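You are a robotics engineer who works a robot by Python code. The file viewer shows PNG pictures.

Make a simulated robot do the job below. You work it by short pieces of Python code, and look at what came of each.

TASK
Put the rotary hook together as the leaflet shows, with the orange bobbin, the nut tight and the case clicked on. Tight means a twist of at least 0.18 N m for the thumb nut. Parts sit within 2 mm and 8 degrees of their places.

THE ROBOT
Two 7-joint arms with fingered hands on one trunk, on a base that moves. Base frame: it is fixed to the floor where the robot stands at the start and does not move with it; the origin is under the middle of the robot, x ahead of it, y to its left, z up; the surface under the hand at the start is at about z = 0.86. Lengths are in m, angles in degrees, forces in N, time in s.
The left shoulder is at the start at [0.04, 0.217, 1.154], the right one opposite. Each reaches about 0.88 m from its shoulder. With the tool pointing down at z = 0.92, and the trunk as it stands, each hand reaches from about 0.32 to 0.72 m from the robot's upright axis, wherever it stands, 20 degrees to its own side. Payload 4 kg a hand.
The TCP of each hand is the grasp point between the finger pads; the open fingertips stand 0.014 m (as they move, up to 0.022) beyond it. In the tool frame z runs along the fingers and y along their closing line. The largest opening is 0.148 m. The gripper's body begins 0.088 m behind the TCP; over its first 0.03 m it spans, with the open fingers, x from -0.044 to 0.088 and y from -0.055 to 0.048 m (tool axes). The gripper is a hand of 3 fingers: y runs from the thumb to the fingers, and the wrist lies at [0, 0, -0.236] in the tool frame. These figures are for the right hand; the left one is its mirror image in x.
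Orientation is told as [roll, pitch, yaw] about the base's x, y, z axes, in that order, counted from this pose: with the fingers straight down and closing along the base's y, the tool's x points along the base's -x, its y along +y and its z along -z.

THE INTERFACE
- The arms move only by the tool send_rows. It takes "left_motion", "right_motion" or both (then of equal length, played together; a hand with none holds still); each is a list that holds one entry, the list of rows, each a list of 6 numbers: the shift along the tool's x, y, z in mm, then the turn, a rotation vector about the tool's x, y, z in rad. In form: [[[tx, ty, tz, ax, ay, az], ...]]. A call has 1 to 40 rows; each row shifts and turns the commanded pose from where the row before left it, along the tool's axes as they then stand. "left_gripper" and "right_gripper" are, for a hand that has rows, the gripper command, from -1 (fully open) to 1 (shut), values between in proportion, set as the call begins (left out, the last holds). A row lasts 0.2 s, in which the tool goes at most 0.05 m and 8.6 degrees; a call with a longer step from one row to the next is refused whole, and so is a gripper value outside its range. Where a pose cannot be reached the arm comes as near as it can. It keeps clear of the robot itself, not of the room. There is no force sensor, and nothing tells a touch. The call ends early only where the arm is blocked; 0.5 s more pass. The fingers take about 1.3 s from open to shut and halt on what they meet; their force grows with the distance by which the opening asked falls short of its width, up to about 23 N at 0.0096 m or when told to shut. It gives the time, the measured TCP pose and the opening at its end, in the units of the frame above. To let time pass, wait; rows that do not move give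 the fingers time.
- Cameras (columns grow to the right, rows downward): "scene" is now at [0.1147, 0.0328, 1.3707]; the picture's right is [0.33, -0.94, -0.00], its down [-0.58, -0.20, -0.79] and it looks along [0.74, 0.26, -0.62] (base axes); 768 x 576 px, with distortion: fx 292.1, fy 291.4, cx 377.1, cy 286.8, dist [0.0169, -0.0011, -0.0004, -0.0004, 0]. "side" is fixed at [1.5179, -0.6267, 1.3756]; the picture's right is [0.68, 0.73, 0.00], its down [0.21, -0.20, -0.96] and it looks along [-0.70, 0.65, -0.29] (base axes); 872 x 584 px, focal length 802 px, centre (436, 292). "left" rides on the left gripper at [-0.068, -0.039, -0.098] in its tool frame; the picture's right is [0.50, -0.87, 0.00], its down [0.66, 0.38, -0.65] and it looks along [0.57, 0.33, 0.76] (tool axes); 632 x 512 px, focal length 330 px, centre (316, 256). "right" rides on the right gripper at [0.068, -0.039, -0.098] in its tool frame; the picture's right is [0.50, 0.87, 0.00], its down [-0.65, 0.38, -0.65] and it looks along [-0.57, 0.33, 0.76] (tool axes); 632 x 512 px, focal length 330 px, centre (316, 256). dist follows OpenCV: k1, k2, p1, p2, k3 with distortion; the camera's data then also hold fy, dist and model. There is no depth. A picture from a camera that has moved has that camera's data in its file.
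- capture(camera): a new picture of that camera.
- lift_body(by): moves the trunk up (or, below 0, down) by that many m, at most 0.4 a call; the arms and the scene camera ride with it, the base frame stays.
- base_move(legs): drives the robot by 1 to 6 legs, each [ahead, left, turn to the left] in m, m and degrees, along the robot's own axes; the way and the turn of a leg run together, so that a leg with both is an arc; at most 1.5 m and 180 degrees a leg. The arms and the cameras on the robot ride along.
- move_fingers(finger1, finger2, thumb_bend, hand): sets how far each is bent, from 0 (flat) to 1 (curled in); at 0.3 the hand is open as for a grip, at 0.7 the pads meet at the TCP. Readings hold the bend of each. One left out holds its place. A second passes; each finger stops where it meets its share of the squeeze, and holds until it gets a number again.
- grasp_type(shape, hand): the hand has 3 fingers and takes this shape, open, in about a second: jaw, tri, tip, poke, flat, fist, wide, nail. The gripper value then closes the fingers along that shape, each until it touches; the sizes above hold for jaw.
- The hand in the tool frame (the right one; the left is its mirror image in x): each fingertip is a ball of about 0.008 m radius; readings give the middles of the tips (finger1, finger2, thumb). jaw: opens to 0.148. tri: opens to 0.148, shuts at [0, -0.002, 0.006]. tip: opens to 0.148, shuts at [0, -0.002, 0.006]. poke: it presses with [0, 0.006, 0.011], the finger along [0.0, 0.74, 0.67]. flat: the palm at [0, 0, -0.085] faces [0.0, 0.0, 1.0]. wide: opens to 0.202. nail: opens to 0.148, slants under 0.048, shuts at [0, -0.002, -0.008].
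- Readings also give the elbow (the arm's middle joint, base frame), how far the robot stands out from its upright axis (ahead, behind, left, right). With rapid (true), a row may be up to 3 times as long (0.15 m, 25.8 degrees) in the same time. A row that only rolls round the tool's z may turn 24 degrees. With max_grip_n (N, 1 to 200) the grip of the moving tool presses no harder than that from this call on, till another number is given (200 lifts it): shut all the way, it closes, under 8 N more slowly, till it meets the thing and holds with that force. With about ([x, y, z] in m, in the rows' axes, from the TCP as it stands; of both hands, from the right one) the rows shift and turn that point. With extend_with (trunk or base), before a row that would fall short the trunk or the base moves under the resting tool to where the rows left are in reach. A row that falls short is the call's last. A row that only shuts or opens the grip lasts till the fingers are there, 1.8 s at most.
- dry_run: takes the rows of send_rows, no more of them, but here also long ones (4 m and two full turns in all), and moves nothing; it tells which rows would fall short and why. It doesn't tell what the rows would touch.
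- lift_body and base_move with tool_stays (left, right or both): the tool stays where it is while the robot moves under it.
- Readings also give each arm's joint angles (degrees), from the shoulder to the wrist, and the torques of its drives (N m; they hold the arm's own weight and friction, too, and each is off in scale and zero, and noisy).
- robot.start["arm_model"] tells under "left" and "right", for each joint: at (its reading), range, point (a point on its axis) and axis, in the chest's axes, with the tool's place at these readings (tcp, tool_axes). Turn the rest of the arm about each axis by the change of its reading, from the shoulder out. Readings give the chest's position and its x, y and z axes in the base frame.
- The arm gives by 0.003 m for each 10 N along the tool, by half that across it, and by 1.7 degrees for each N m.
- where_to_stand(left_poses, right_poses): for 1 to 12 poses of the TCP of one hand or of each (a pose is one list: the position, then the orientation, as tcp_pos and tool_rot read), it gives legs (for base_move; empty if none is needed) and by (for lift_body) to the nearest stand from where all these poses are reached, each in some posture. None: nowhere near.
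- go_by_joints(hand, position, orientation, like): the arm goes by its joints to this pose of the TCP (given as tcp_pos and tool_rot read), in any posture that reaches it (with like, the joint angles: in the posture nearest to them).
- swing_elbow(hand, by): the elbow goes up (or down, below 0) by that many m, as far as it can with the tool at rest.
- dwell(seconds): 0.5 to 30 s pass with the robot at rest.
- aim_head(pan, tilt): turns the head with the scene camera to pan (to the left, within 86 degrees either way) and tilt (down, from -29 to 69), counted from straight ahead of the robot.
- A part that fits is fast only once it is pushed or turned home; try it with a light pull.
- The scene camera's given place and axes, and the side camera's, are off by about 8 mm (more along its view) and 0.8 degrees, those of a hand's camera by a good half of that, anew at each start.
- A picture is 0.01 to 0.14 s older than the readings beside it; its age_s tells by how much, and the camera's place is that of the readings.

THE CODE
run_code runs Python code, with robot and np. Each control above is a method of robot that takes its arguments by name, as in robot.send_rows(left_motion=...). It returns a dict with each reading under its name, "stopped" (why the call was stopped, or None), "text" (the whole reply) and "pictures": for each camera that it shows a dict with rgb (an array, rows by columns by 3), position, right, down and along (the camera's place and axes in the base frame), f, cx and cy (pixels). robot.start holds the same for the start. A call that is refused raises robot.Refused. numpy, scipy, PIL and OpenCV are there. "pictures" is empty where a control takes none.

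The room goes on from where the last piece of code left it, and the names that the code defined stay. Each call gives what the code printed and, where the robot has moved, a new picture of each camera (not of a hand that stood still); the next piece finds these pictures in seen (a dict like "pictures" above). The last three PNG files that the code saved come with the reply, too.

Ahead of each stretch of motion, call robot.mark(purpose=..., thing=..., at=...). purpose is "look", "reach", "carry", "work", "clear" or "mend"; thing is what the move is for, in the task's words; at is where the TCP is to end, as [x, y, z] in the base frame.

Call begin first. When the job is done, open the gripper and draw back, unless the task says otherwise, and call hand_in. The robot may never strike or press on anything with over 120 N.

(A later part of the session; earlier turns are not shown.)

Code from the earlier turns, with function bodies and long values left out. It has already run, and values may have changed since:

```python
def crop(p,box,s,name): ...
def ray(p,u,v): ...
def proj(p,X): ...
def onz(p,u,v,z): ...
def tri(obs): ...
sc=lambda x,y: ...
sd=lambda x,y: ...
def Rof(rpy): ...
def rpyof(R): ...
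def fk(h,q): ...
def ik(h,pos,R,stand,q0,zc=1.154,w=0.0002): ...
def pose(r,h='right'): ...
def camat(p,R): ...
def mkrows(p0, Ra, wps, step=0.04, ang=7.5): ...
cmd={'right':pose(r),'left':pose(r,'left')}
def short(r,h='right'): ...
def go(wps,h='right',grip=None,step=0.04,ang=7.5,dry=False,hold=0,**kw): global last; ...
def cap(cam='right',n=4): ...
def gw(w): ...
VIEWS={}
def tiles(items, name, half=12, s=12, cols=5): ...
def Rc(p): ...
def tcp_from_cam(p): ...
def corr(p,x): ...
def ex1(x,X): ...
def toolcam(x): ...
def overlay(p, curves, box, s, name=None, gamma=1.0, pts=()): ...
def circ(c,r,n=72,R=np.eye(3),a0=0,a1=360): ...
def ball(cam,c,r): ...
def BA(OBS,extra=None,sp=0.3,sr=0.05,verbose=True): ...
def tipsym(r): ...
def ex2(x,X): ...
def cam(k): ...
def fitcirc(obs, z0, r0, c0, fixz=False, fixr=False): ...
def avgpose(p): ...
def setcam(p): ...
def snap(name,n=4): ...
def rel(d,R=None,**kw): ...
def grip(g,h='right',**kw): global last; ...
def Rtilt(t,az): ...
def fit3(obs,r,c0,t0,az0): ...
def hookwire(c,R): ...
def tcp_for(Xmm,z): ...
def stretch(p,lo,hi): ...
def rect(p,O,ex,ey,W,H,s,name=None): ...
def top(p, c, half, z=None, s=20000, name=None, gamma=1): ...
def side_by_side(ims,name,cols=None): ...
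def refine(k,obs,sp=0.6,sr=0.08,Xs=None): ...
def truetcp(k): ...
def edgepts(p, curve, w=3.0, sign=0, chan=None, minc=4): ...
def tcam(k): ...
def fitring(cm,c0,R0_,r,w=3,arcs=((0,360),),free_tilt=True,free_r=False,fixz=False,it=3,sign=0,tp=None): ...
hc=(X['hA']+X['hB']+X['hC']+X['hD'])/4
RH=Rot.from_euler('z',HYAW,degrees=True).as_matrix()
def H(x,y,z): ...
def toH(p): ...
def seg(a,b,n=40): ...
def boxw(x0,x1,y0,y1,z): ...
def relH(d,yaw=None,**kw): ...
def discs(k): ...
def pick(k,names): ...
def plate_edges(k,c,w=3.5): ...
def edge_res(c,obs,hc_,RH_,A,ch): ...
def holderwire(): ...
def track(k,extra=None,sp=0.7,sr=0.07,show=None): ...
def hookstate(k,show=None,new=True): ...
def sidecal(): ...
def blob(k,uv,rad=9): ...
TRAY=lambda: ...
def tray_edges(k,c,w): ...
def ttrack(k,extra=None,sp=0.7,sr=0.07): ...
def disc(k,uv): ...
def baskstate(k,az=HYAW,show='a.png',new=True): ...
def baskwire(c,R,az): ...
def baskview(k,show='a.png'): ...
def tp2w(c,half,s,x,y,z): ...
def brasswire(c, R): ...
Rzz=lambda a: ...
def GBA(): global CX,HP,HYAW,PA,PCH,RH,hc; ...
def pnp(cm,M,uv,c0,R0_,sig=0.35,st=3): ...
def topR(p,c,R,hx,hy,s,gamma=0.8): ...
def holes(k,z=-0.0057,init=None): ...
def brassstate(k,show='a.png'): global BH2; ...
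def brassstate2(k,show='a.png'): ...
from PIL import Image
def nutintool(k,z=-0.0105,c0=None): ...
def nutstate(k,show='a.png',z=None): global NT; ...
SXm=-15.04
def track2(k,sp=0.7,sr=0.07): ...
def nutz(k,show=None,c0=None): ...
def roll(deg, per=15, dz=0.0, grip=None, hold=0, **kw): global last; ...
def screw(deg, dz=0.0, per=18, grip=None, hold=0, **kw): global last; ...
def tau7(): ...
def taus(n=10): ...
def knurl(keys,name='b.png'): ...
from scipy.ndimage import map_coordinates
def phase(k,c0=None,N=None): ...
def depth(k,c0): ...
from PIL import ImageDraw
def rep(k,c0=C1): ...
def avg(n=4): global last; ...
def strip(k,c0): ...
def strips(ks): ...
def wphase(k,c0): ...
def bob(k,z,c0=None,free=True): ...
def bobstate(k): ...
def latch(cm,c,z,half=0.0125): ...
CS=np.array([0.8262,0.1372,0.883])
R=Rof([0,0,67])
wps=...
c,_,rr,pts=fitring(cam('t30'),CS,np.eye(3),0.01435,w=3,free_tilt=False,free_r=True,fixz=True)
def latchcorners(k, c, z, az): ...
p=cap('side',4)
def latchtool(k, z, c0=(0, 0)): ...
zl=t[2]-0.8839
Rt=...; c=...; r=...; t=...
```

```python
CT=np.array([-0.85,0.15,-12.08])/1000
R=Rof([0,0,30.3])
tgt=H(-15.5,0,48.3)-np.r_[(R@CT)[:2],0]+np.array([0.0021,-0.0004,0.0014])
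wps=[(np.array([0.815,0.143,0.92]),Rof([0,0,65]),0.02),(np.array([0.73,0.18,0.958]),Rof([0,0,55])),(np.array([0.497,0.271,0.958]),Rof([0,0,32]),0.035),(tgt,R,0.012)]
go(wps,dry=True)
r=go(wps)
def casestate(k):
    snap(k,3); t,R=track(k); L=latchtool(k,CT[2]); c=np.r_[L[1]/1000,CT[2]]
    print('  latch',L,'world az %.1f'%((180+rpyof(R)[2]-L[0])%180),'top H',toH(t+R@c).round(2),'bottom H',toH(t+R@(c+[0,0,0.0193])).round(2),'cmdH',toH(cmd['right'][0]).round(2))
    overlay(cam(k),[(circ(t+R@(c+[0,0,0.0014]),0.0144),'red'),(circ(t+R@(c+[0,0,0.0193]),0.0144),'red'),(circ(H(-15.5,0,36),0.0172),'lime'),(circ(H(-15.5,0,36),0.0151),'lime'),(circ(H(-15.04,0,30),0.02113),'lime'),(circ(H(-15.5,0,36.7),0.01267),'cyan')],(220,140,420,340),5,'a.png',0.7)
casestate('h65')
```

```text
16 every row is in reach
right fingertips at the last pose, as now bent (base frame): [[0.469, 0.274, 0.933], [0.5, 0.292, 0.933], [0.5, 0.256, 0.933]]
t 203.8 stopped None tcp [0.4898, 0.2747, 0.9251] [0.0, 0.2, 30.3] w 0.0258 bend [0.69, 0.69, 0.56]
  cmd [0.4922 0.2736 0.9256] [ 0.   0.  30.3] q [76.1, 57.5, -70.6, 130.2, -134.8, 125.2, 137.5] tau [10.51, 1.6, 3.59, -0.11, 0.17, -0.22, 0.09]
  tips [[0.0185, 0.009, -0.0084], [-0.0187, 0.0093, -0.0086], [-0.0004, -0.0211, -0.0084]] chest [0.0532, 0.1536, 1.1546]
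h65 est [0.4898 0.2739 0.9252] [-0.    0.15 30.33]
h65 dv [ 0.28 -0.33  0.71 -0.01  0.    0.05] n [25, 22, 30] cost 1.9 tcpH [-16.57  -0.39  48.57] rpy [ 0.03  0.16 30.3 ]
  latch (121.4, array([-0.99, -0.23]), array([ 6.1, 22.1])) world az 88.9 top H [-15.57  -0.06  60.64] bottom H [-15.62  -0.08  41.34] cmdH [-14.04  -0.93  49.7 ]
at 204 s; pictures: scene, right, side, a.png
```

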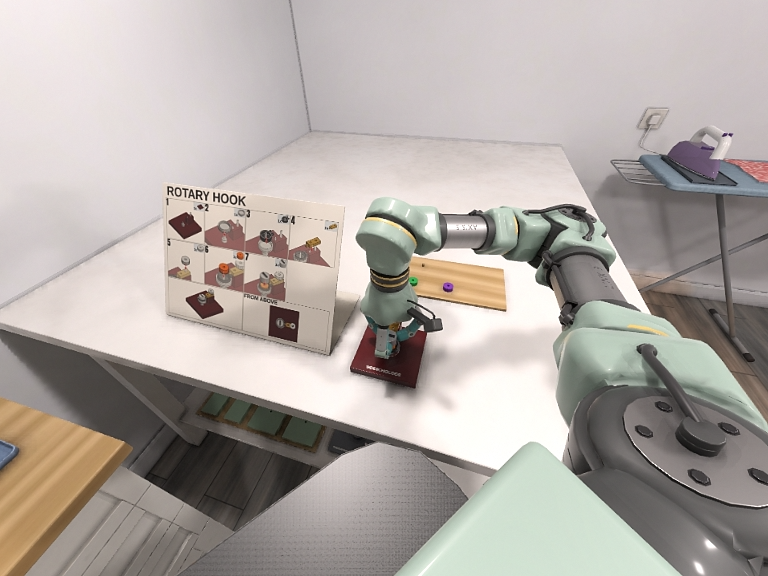

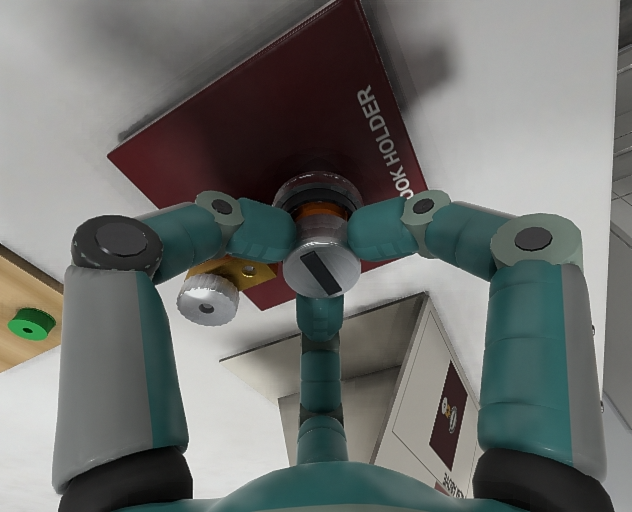

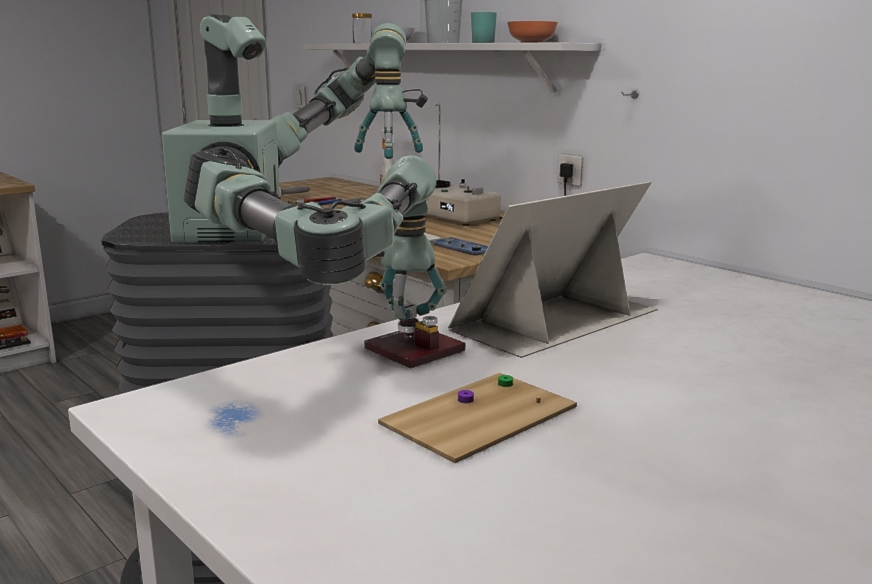

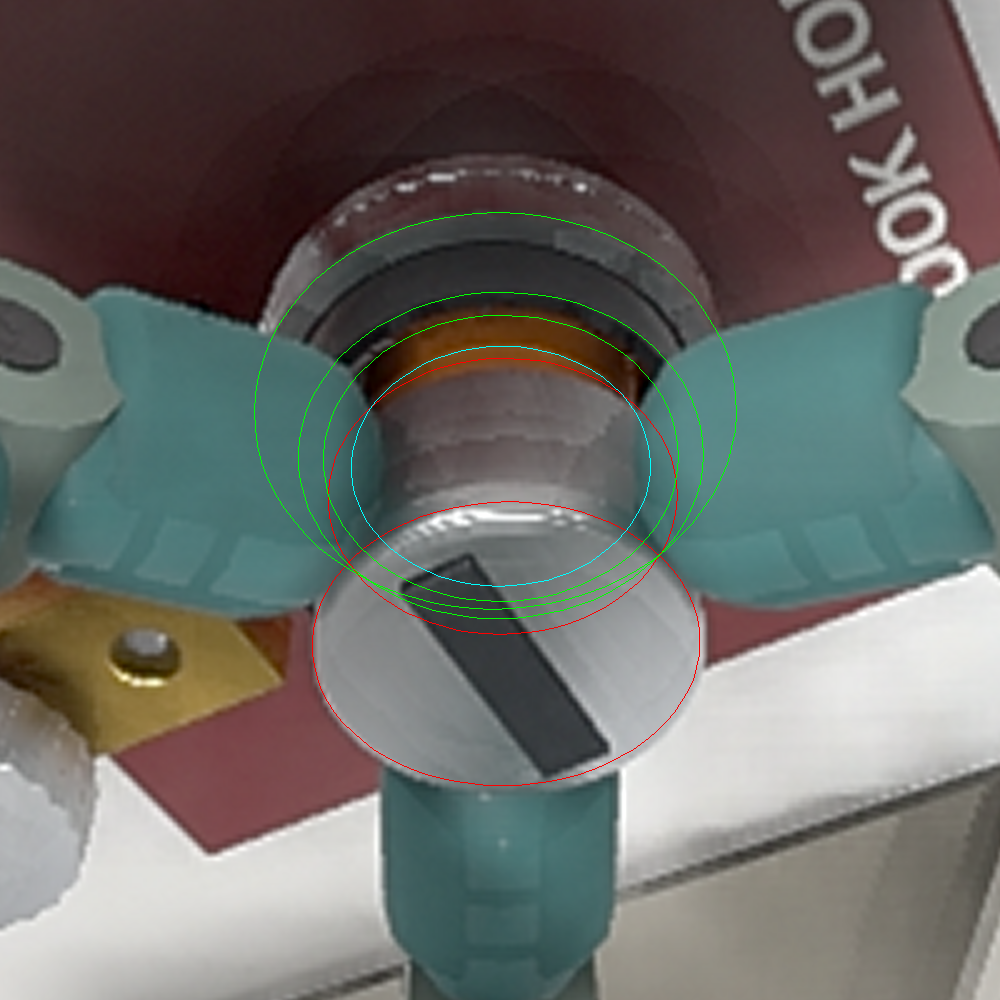

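```python
r=relH([0,-0.1,-7.0],step=0.0018)
casestate('h66')
```

```text
t 204.9 stopped None tcp [0.4893, 0.2731, 0.9175] [0.0, 0.2, 30.3] w 0.0255 bend [0.7, 0.69, 0.56]
  cmd [0.4922 0.2735 0.9186] [ 0.  -0.  30.3] q [75.0, 57.5, -70.8, 130.3, -135.4, 124.4, 137.8] tau [10.46, 1.63, 3.54, 0.42, 0.11, -0.18, 0.18]
  tips [[0.0167, 0.009, -0.0089], [-0.0187, 0.0093, -0.0086], [-0.0004, -0.0211, -0.0084]] chest [0.0532, 0.1535, 1.1546]
h66 est [0.4895 0.2729 0.9179] [ 0.03  0.16 30.29]
h66 dv [ 0.52  0.25  0.61 -0.01  0.02 -0.  ] n [21, 35, 28] cost 3.5 tcpH [-16.96  -0.89  41.72] rpy [ 0.04  0.17 30.31]
  latch (123.1, array([-1.34, -0.34]), array([ 6.1, 21.8])) world az 87.2 top H [-15.61  -0.47  53.79] bottom H [-15.66  -0.48  34.49] cmdH [-14.04  -1.03  42.7 ]
at 205 s; pictures: scene, right, side, a.png
```

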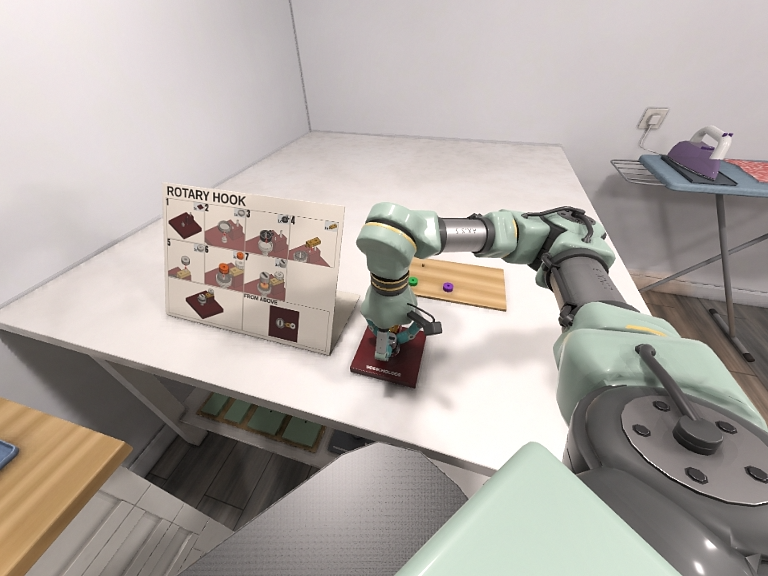

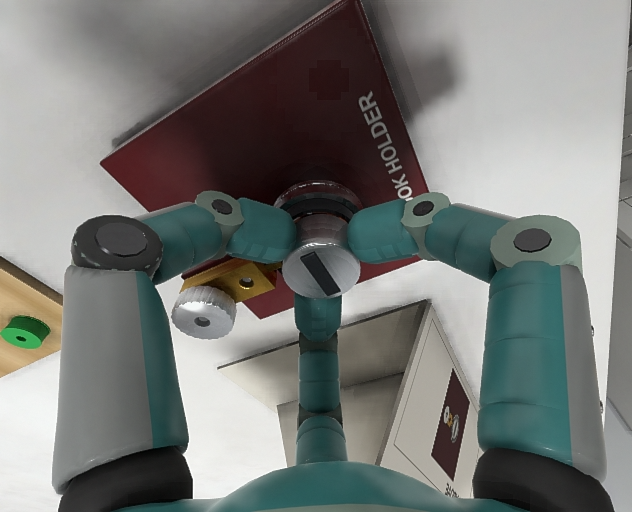

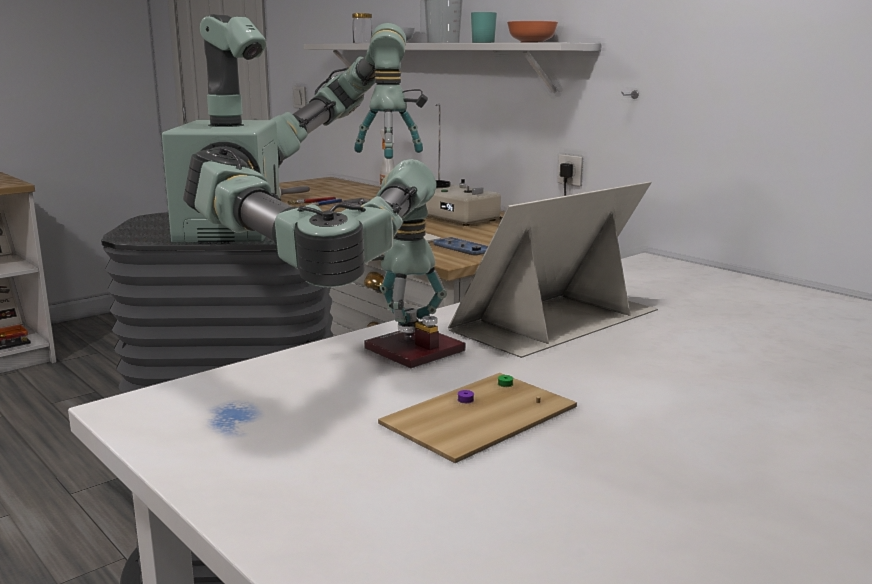

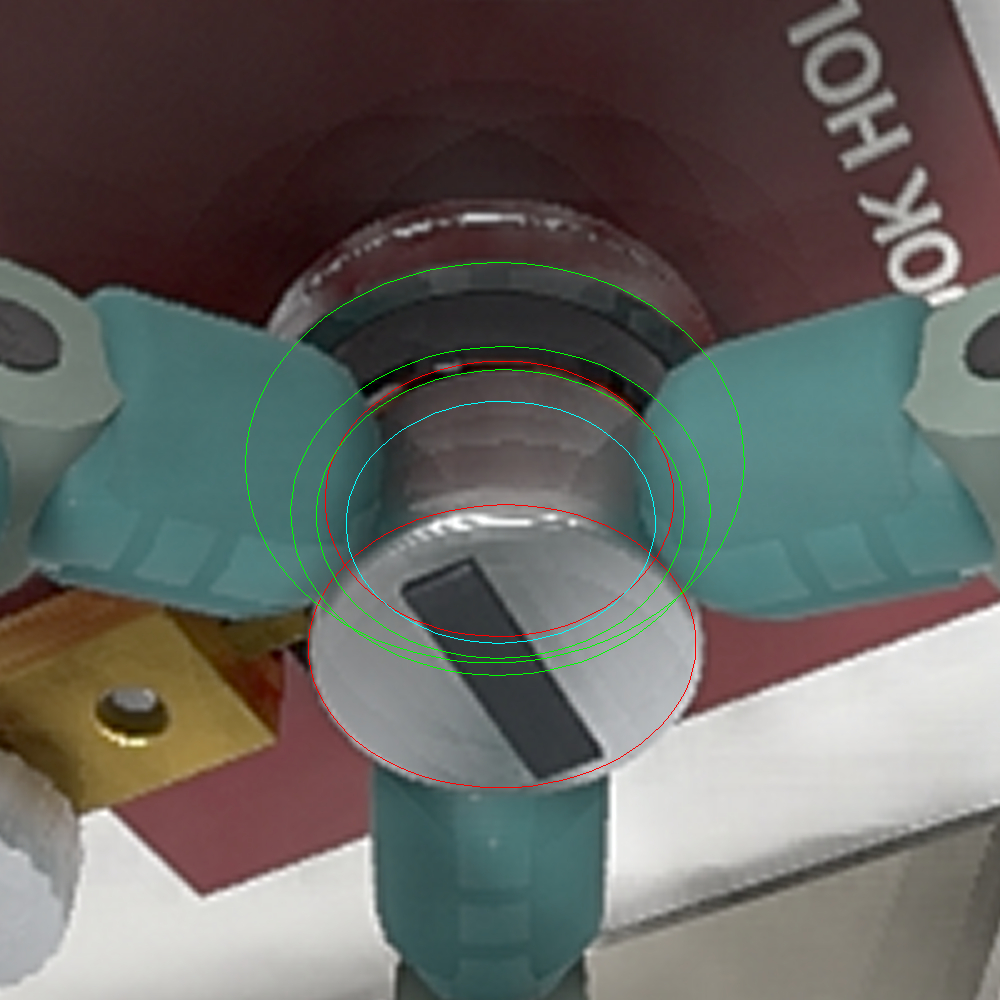

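```python
r=relH([0.4,0.3,-2.4],yaw=1.2,step=0.0013)
casestate('h67')
```

```text
t 205.7 stopped None tcp [0.4898, 0.2753, 0.9149] [0.1, 0.3, 31.4] w 0.0255 bend [0.7, 0.69, 0.56]
  cmd [0.4926 0.2738 0.9162] [-0.  -0.  31.5] q [74.9, 57.5, -71.1, 130.1, -135.5, 124.0, 136.8] tau [10.68, 1.86, 3.43, 0.06, 0.14, -0.16, 0.16]
  tips [[0.0167, 0.009, -0.0089], [-0.0187, 0.0093, -0.0086], [-0.0004, -0.0211, -0.0084]] chest [0.0532, 0.1535, 1.1546]
h67 est [0.4904 0.2746 0.9158] [ 0.04  0.25 31.39]
h67 dv [ 0.27 -0.79  0.04  0.01  0.01 -0.  ] n [20, 38, 27] cost 2.1 tcpH [-16.32  -0.38  39.33] rpy [ 0.04  0.26 31.39]
  latch (123.2, array([-1.34, -0.37]), array([ 6.1, 21.8])) world az 88.2 top H [-14.94   0.05  51.4 ] bottom H [-15.02   0.01  32.1 ] cmdH [-13.64  -0.73  40.3 ]
at 206 s; pictures: scene, side, a.png
```

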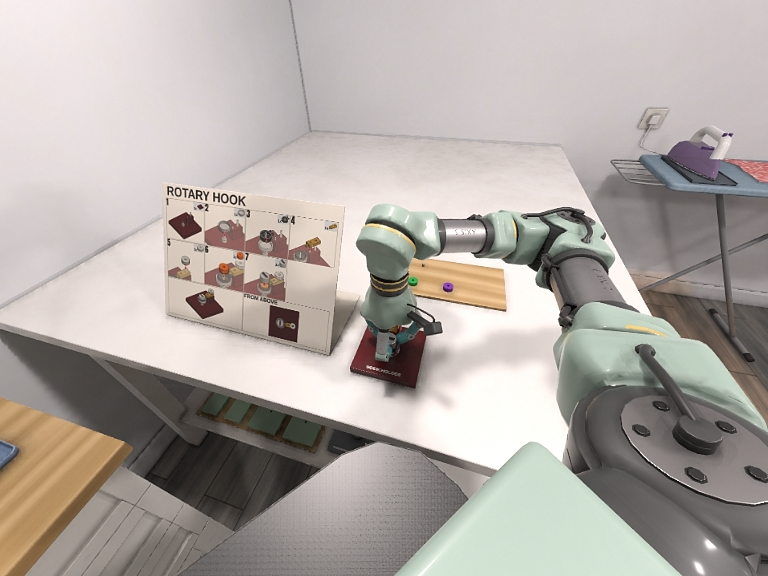

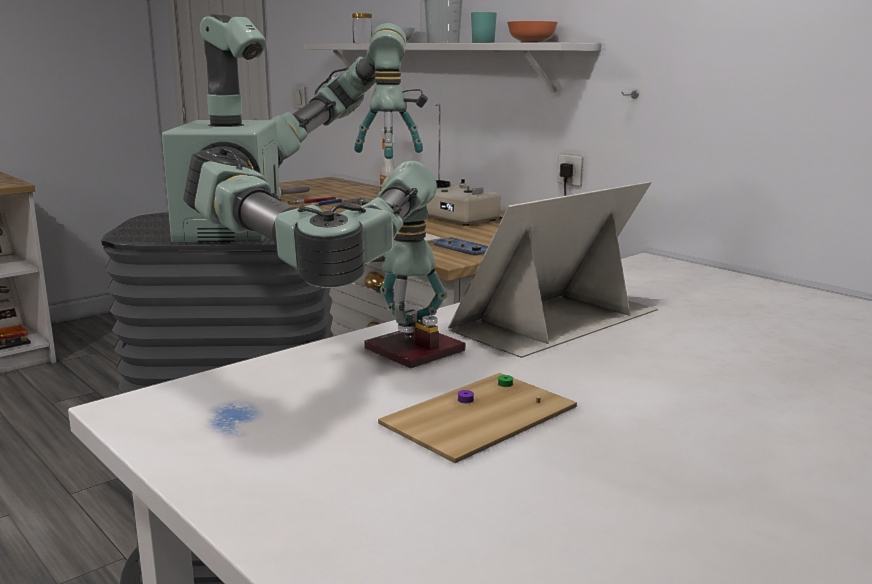

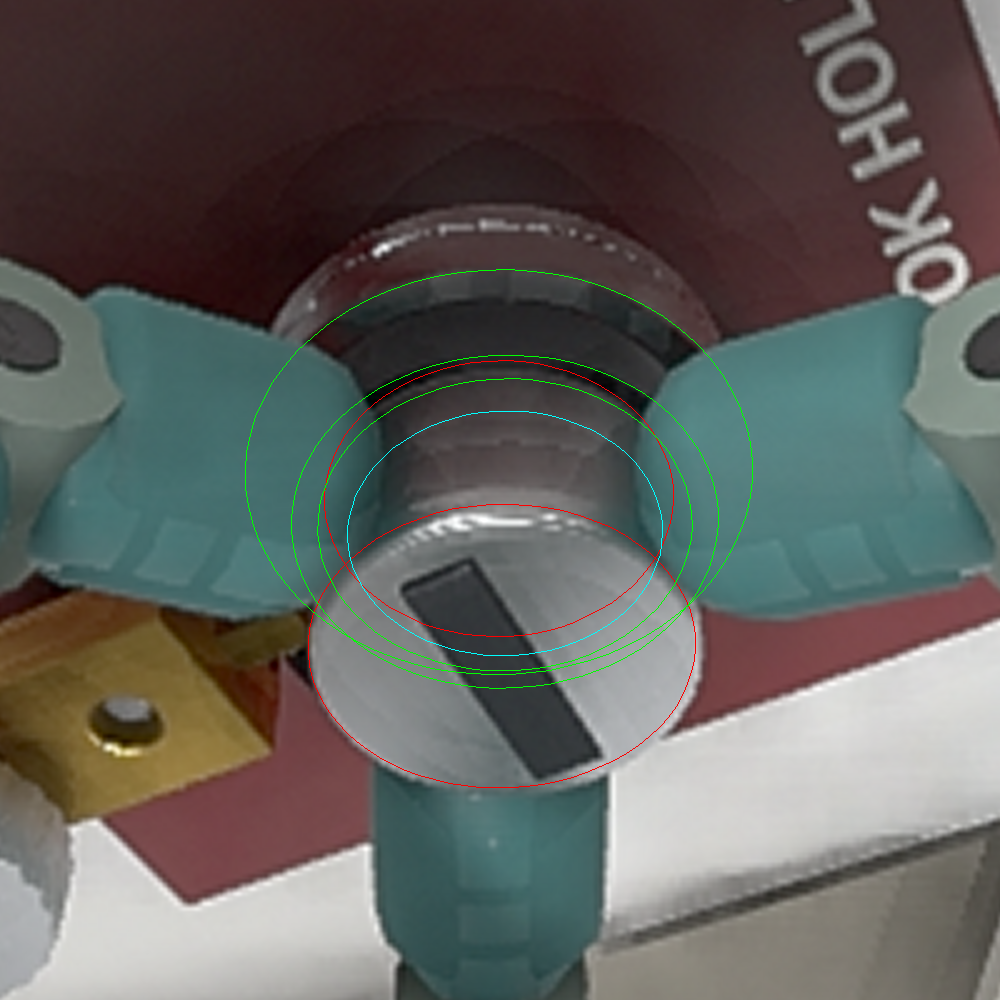

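```python
r=relH([-0.15,0,-2.0],step=0.001)
casestate('h68')
r=grip(gw(0.034))
def caseH(k,show='a.png'):
    snap(k,3); t,R=track(k); cm=cam(k); z=45.0
    for it in range(3):
        L=latch(cm,H(-15.3,0,z),H(0,0,z)[2]); q=toH(H(-15.3,0,z)+np.r_[L[1]/1000,0]); o=toH(cm['position']); d=q-o
        s=((np.array([-15.3,0])-o[:2])@d[:2])/(d[:2]@d[:2]); x=o+s*d; z=x[2]
    print('  latch az',L[0],'size',L[2],'top on axis',x.round(2),'cmd-tcp',(toH(cmd['right'][0])-toH(t)).round(2))
    overlay(cm,[(circ(H(x[0],x[1],z-1.4),0.0144),'red'),(circ(H(-15.5,0,36),0.0172),'lime'),(circ(H(-15.04,0,30),0.02113),'lime')],(220,140,420,340),5,show,0.7); return x
caseH('h69')
```

```text
t 206.6 stopped None tcp [0.4907, 0.2735, 0.9144] [0.1, 0.2, 31.3] w 0.025 bend [0.69, 0.69, 0.56]
  cmd [0.4924 0.2738 0.9142] [-0.  -0.  31.5] q [74.6, 57.5, -71.2, 130.2, -135.7, 123.7, 137.0] tau [10.18, 1.73, 3.46, 0.31, 0.22, -0.1, 0.19]
  tips [[0.0185, 0.0087, -0.0085], [-0.0179, 0.0084, -0.0085], [-0.0004, -0.0211, -0.0084]] chest [0.0531, 0.1535, 1.1546]
h68 est [0.4905 0.274  0.9139] [ 0.08  0.19 31.32]
h68 dv [ 0.89 -0.28  0.14  0.01  0.02 -0.02] n [19, 42, 27] cost 4.5 tcpH [-16.59  -0.33  37.67] rpy [ 0.08  0.2  31.35]
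  latch (121.1, array([-0.86, -0.15]), array([ 6.1, 22.1])) world az 90.2 top H [-15.74   0.01  49.75] bottom H [-15.81  -0.    30.45] cmdH [-13.79  -0.73  38.3 ]
t 208.0 stopped None tcp [0.4891, 0.2736, 0.9125] [0.1, 0.3, 31.3] w 0.0339 bend [0.66, 0.65, 0.54]
  cmd [0.4924 0.2738 0.9142] [-0.  -0.  31.5] q [74.5, 57.5, -71.2, 130.2, -135.7, 123.7, 137.0] tau [10.71, 0.82, 3.72, 0.18, 0.18, -0.1, 0.18]
  tips [[0.022, 0.0113, -0.0082], [-0.0216, 0.0117, -0.0076], [0.0004, -0.0256, -0.0079]] chest [0.0532, 0.1535, 1.1546]
h69 est [0.4897 0.2739 0.9127] [ 0.06  0.27 31.32]
h69 dv [ 0.06  0.2  -0.14 -0.    0.01 -0.04] n [18, 51, 24] cost 3.3 tcpH [-16.54  -0.6   36.97] rpy [ 0.05  0.25 31.35]
  latch az 90.4 size [ 6.1 22.5] top on axis [-15.21  -0.04  46.43] cmd-tcp [ 2.75 -0.13  1.33]
at 208 s; pictures: scene, right, side, a.png
```

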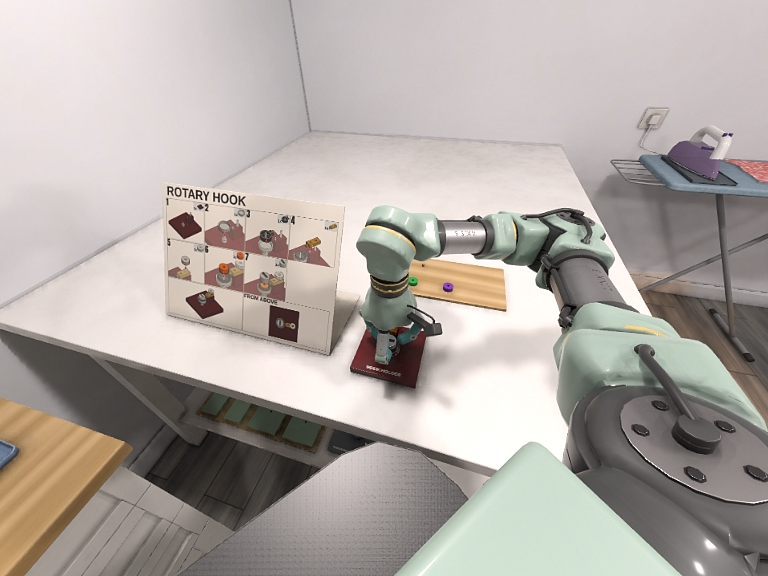

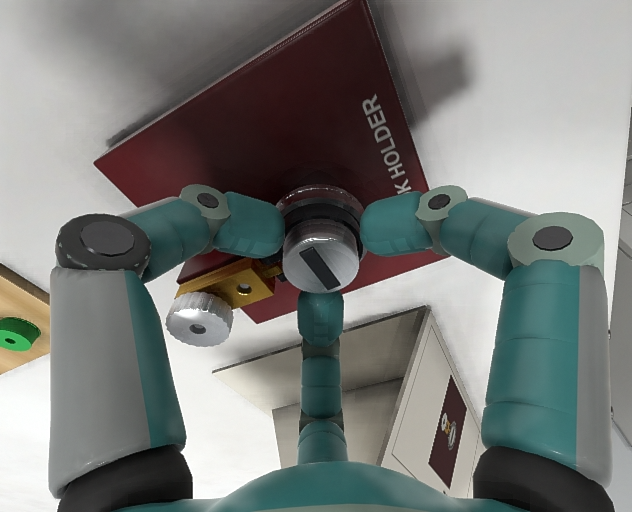

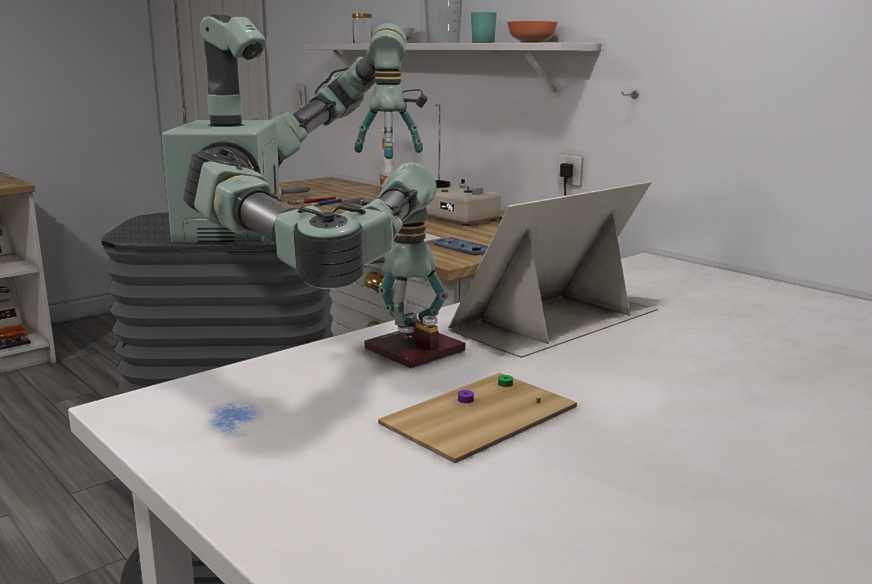

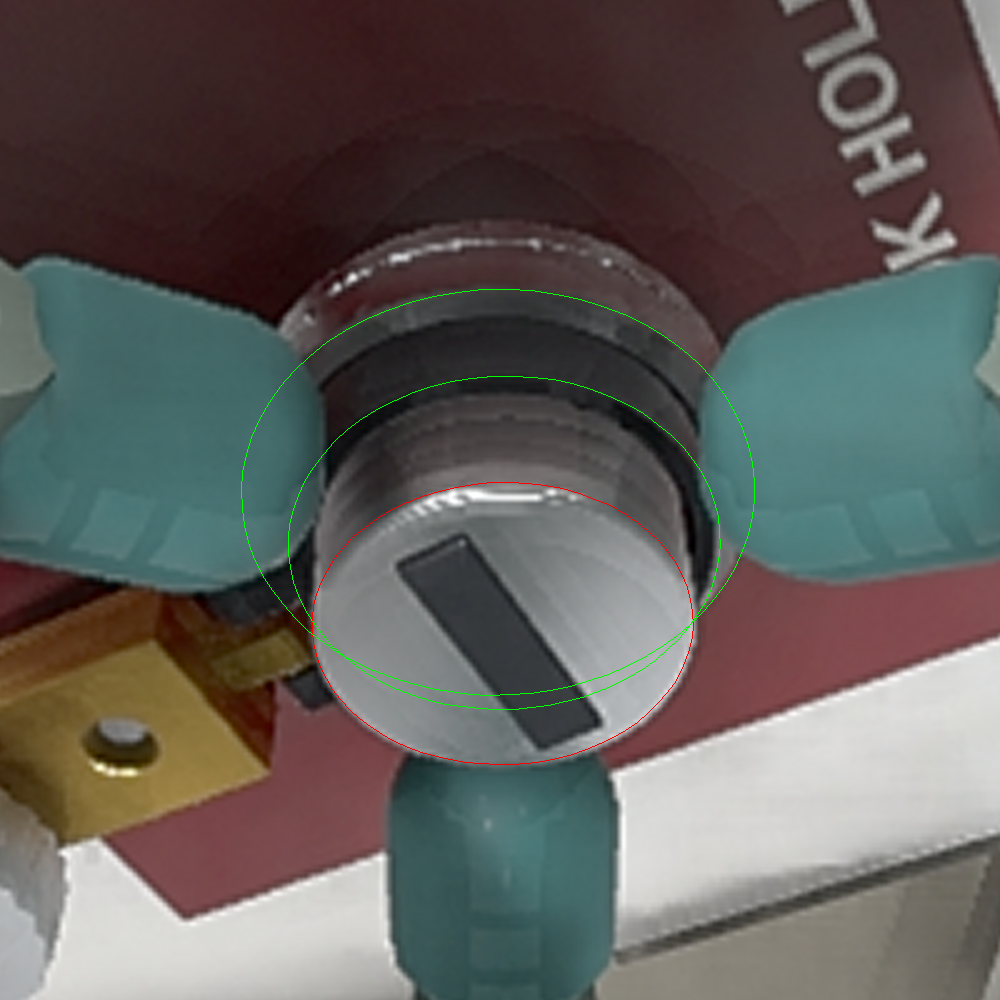

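```python
robot.mark(purpose='work',thing='case',at=[float(x) for x in H(SXm,0,46)])
r=relH([0.9,0.5,15.5],step=0.008)
r=grip(gw(0.004),max_grip_n=8)
snap('h70',3); t,R=track('h70')
overlay(cam('h70'),[(circ(H(-15.2,0,45),0.0144),'red'),(circ(H(-15.5,0,36),0.0172),'lime')],(220,140,420,340),5,'a.png',0.7)
p=cap('side',4)
Image.fromarray(np.clip(p['rgb'],0,255).astype(np.uint8)).crop((365,275,461,355)).resize((960,800),Image.BICUBIC).save('b.png')
```

```text
t 208.9 stopped None tcp [0.4908, 0.2746, 0.9278] [0.1, 0.2, 31.4] w 0.0342 bend [0.66, 0.65, 0.54]
  cmd [0.4933 0.2743 0.9297] [-0.  -0.  31.5] q [76.8, 57.4, -70.6, 129.9, -134.4, 125.5, 136.0] tau [11.5, 0.69, 3.48, -0.52, 0.19, -0.06, 0.11]
  tips [[0.022, 0.0113, -0.0082], [-0.0216, 0.0117, -0.0076], [0.0004, -0.0256, -0.0079]] chest [0.0531, 0.1536, 1.1546]
t 211.0 stopped None tcp [0.491, 0.2745, 0.9277] [0.1, 0.2, 31.3] w 0.0037 bend [0.74, 0.74, 0.62]
  cmd [0.4933 0.2743 0.9297] [-0.  -0.  31.5] q [76.8, 57.4, -70.7, 129.8, -134.4, 125.6, 136.0] tau [11.25, 0.78, 3.5, -0.11, 0.15, -0.16, 0.18]
  tips [[0.0078, 0.0036, -0.0086], [-0.0079, 0.0053, -0.0078], [0.0002, -0.0102, -0.0076]] chest [0.0532, 0.1535, 1.1546]
h70 est [0.4913 0.2746 0.9276] [ 0.06  0.18 31.32]
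h70 dv [ 0.37  0.41 -0.6  -0.    0.01 -0.01] n [37, 15, 39] cost 1.9 tcpH [-15.3    0.13  52.41] rpy [ 0.06  0.18 31.33]
at 211 s; pictures: scene, right, side, a.png, b.png
```

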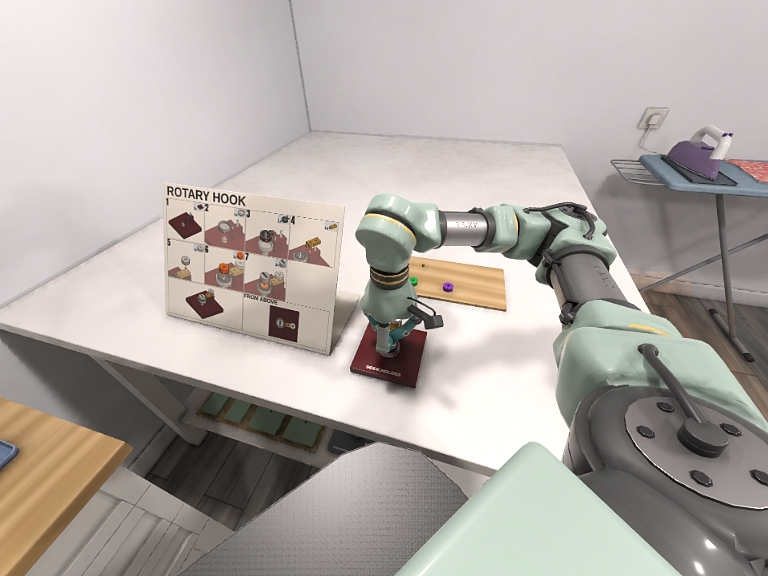

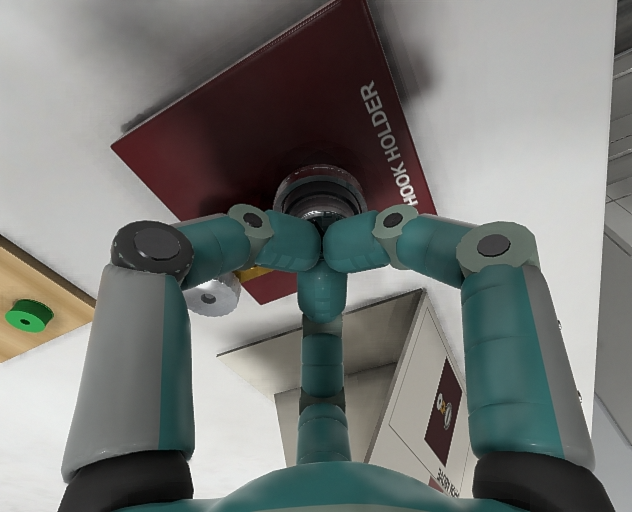

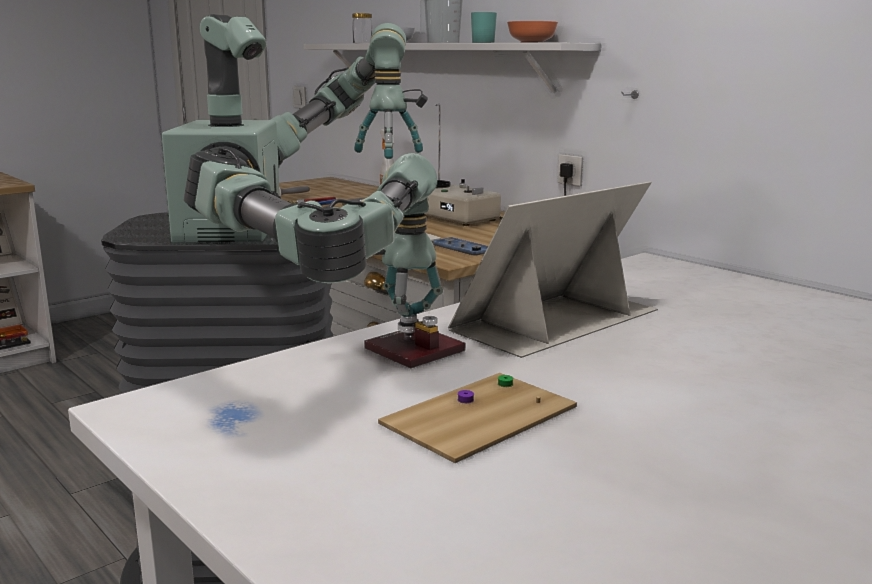

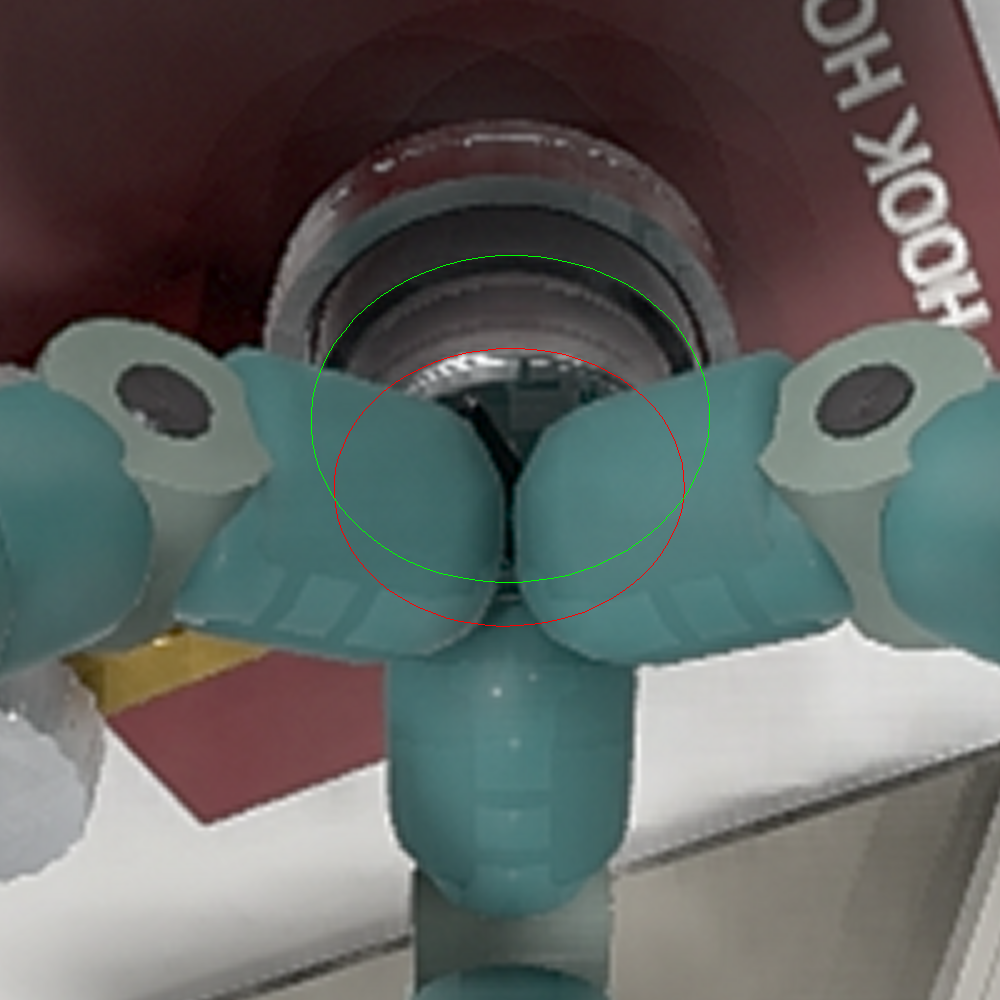

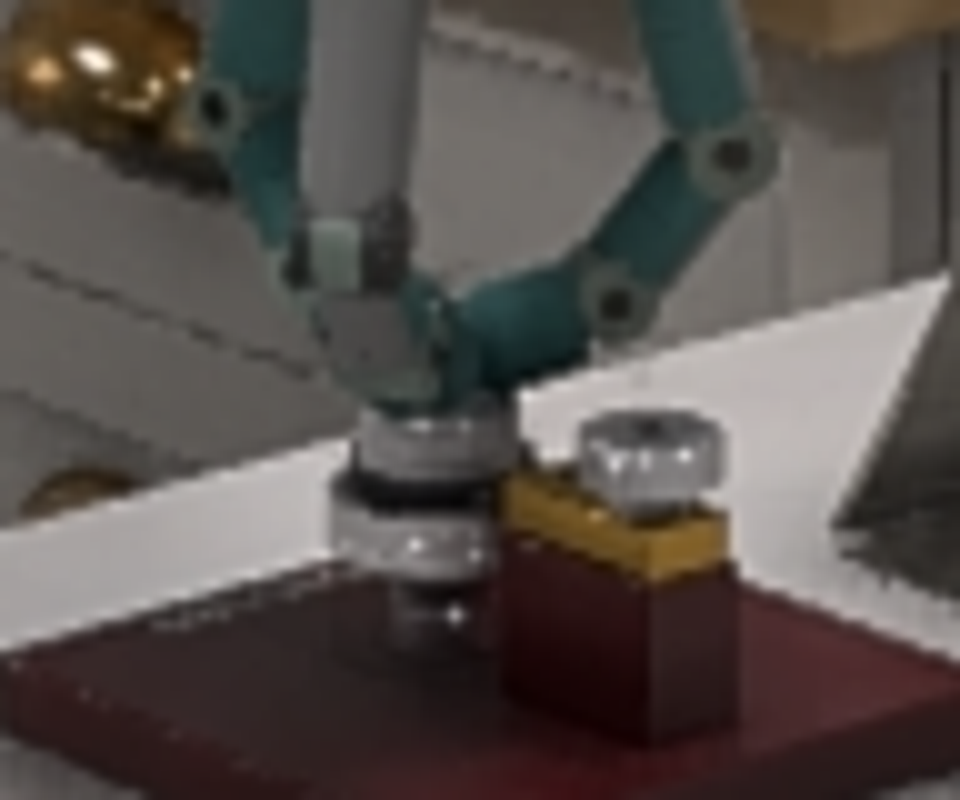

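```python
r=relH([0,0,-9.5],step=0.002)
def pressstate(k):
    snap(k,3); t,R=track(k); cm=cam(k)
    print('  cmd-tcp',(toH(cmd['right'][0])-toH(t)).round(2))
    # vertical strip on the case wall facing the camera
    o=toH(cm['position']); a0=np.arctan2(o[1],o[0]+15.3)
    an=a0+np.radians(np.linspace(-30,30,300)); zs=np.linspace(50,30,400); A,Z=np.meshgrid(an,zs)
    P=hc+(np.stack([-15.3+14.4*np.cos(A),14.4*np.sin(A),Z],-1).reshape(-1,3)/1000)@RH.T; uv=proj(cm,P); g=VIEWS[k]['rgb'].astype(float)
    im=np.stack([map_coordinates(g[:,:,j],[uv[:,1]-0.5,uv[:,0]-0.5],order=3) for j in range(3)],1).reshape(400,300,3)
    return Image.fromarray((255*(np.clip(im,0,255)/255)**0.7).astype(np.uint8))
def wall(k):
    cm=cam(k); o=toH(cm['position']); a0=np.arctan2(o[1],o[0]+15.3)
    an=a0+np.radians(np.linspace(-30,30,300)); zs=np.linspace(50,30,400); A,Z=np.meshgrid(an,zs)
    P=hc+(np.stack([-15.3+14.4*np.cos(A),14.4*np.sin(A),Z],-1).reshape(-1,3)/1000)@RH.T; uv=proj(cm,P); g=VIEWS[k]['rgb'].astype(float)
    im=np.stack([map_coordinates(g[:,:,j],[uv[:,1]-0.5,uv[:,0]-0.5],order=3) for j in range(3)],1).reshape(400,300,3)
    I=Image.fromarray((255*(np.clip(im,0,255)/255)**0.7).astype(np.uint8)); d=ImageDraw.Draw(I); d.text((120,4),k,fill='yellow')
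    for z in range(32,50,2): y=(50-z)*20; d.line([0,y,12,y],fill='cyan'); d.text((14,y-5),str(z),fill='cyan')
    return I
def walls(ks,name='b.png'):
    W=Image.new('RGB',(300*len(ks),400))
    for i,k in enumerate(ks): W.paste(wall(k),(300*i,0))
    W.save(name)
pressstate('h71'); walls(['h69','h70','h71'])
overlay(cam('h71'),[(circ(H(-15.2,0,45),0.0144),'red'),(circ(H(-15.5,0,36),0.0172),'lime')],(220,140,420,340),5,'a.png',0.7)
```

```text
t 212.3 stopped None tcp [0.4905, 0.2749, 0.9233] [0.0, 0.0, 31.3] w 0.0053 bend [0.74, 0.74, 0.62]
  cmd [0.4933 0.2743 0.9202] [-0.  -0.  31.5] q [75.9, 57.5, -70.8, 129.9, -135.0, 124.8, 136.2] tau [7.82, 0.77, 1.72, -0.03, 0.28, -0.27, 0.08]
  tips [[0.0079, 0.0053, -0.0083], [-0.0089, 0.0051, -0.0091], [-0.0001, -0.0095, -0.0092]] chest [0.052, 0.1537, 1.1554]
h71 est [0.4909 0.2752 0.9232] [-0.01 -0.01 31.29]
h71 dv [-0.28 -0.04  0.07  0.   -0.01  0.  ] n [35, 20, 38] cost 2.3 tcpH [-15.07   0.51  47.19] rpy [-0.02 -0.01 31.29]
  cmd-tcp [ 2.18 -0.74 -2.89]
at 212 s; pictures: scene, right, side, b.png, a.png
```

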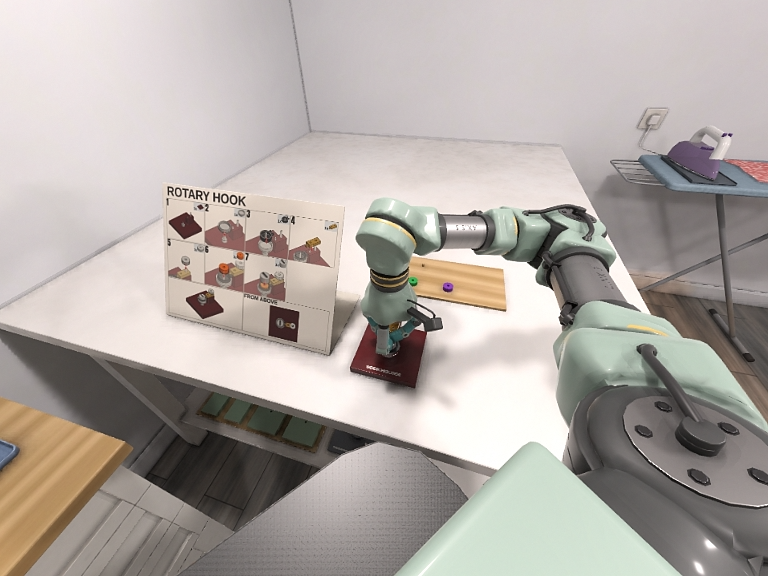

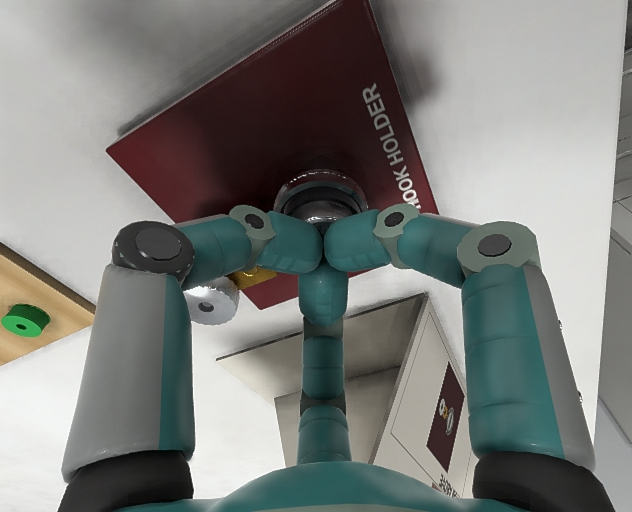

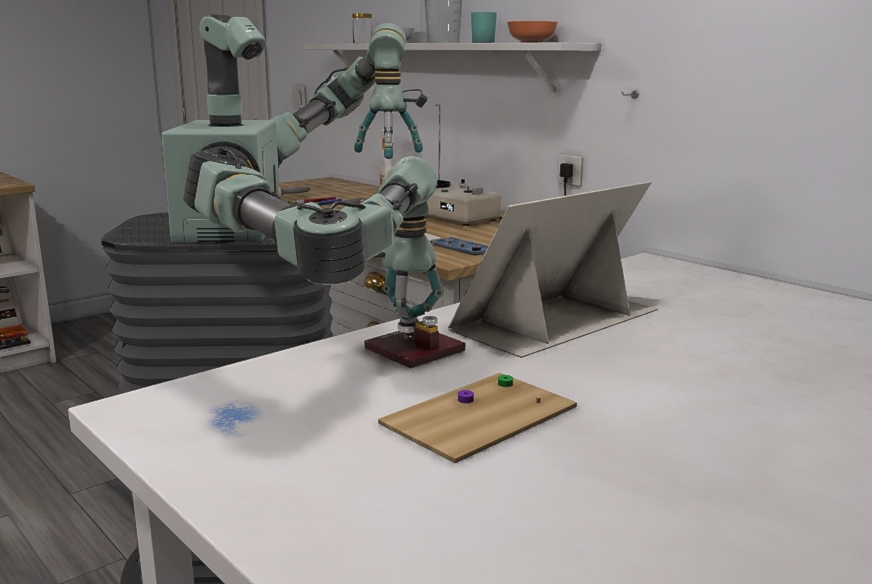

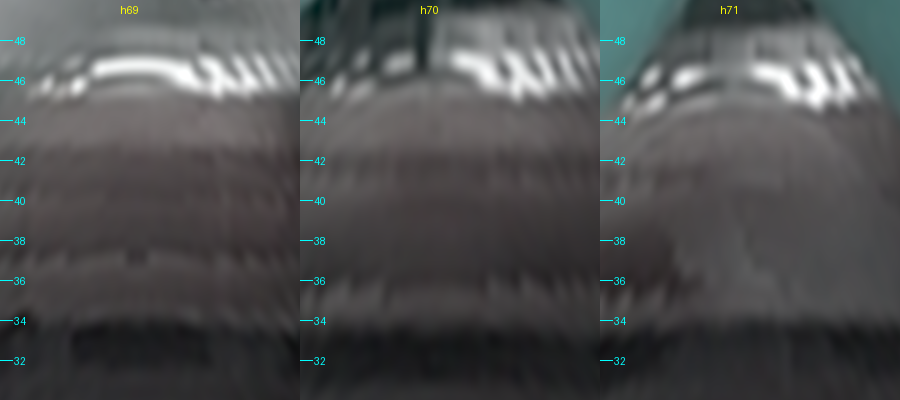

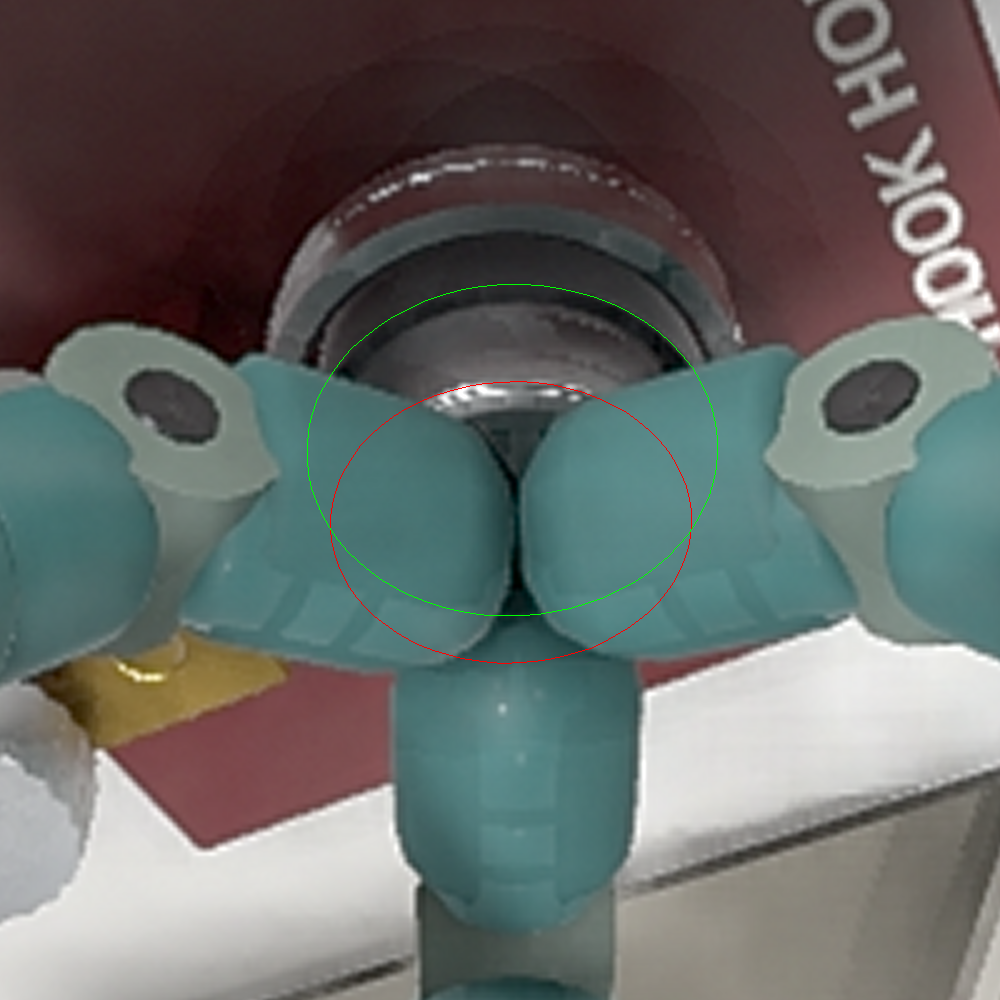

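```python
r=relH([0,0,-4.0],step=0.0015)
pressstate('h72'); walls(['h69','h70','h71','h72'])
overlay(cam('h72'),[(circ(H(-15.2,0,45),0.0144),'red'),(circ(H(-15.5,0,36),0.0172),'lime')],(220,140,420,340),5,'a.png',0.7)
```

```text
t 213.5 stopped None tcp [0.4924, 0.2762, 0.923] [0.1, -0.3, 31.2] w 0.0046 bend [0.74, 0.74, 0.62]
  cmd [0.4933 0.2743 0.9162] [-0.  -0.  31.5] q [75.8, 57.4, -70.8, 129.7, -135.2, 124.7, 136.3] tau [5.73, -0.64, -0.63, 0.1, 0.56, -0.1, 0.16]
  tips [[0.0079, 0.0053, -0.0083], [-0.0079, 0.0044, -0.0093], [0.0002, -0.0096, -0.0089]] chest [0.0514, 0.1548, 1.1539]
h72 est [0.4918 0.276  0.9229] [ 0.1  -0.24 31.22]
h72 dv [ 0.51 -0.1  -0.12  0.01  0.01  0.  ] n [35, 15, 36] cost 1.1 tcpH [-15.03   1.56  46.97] rpy [ 0.11 -0.23 31.23]
  cmd-tcp [ 2.14 -1.79 -6.67]
at 214 s; pictures: scene, side, b.png, a.png
```

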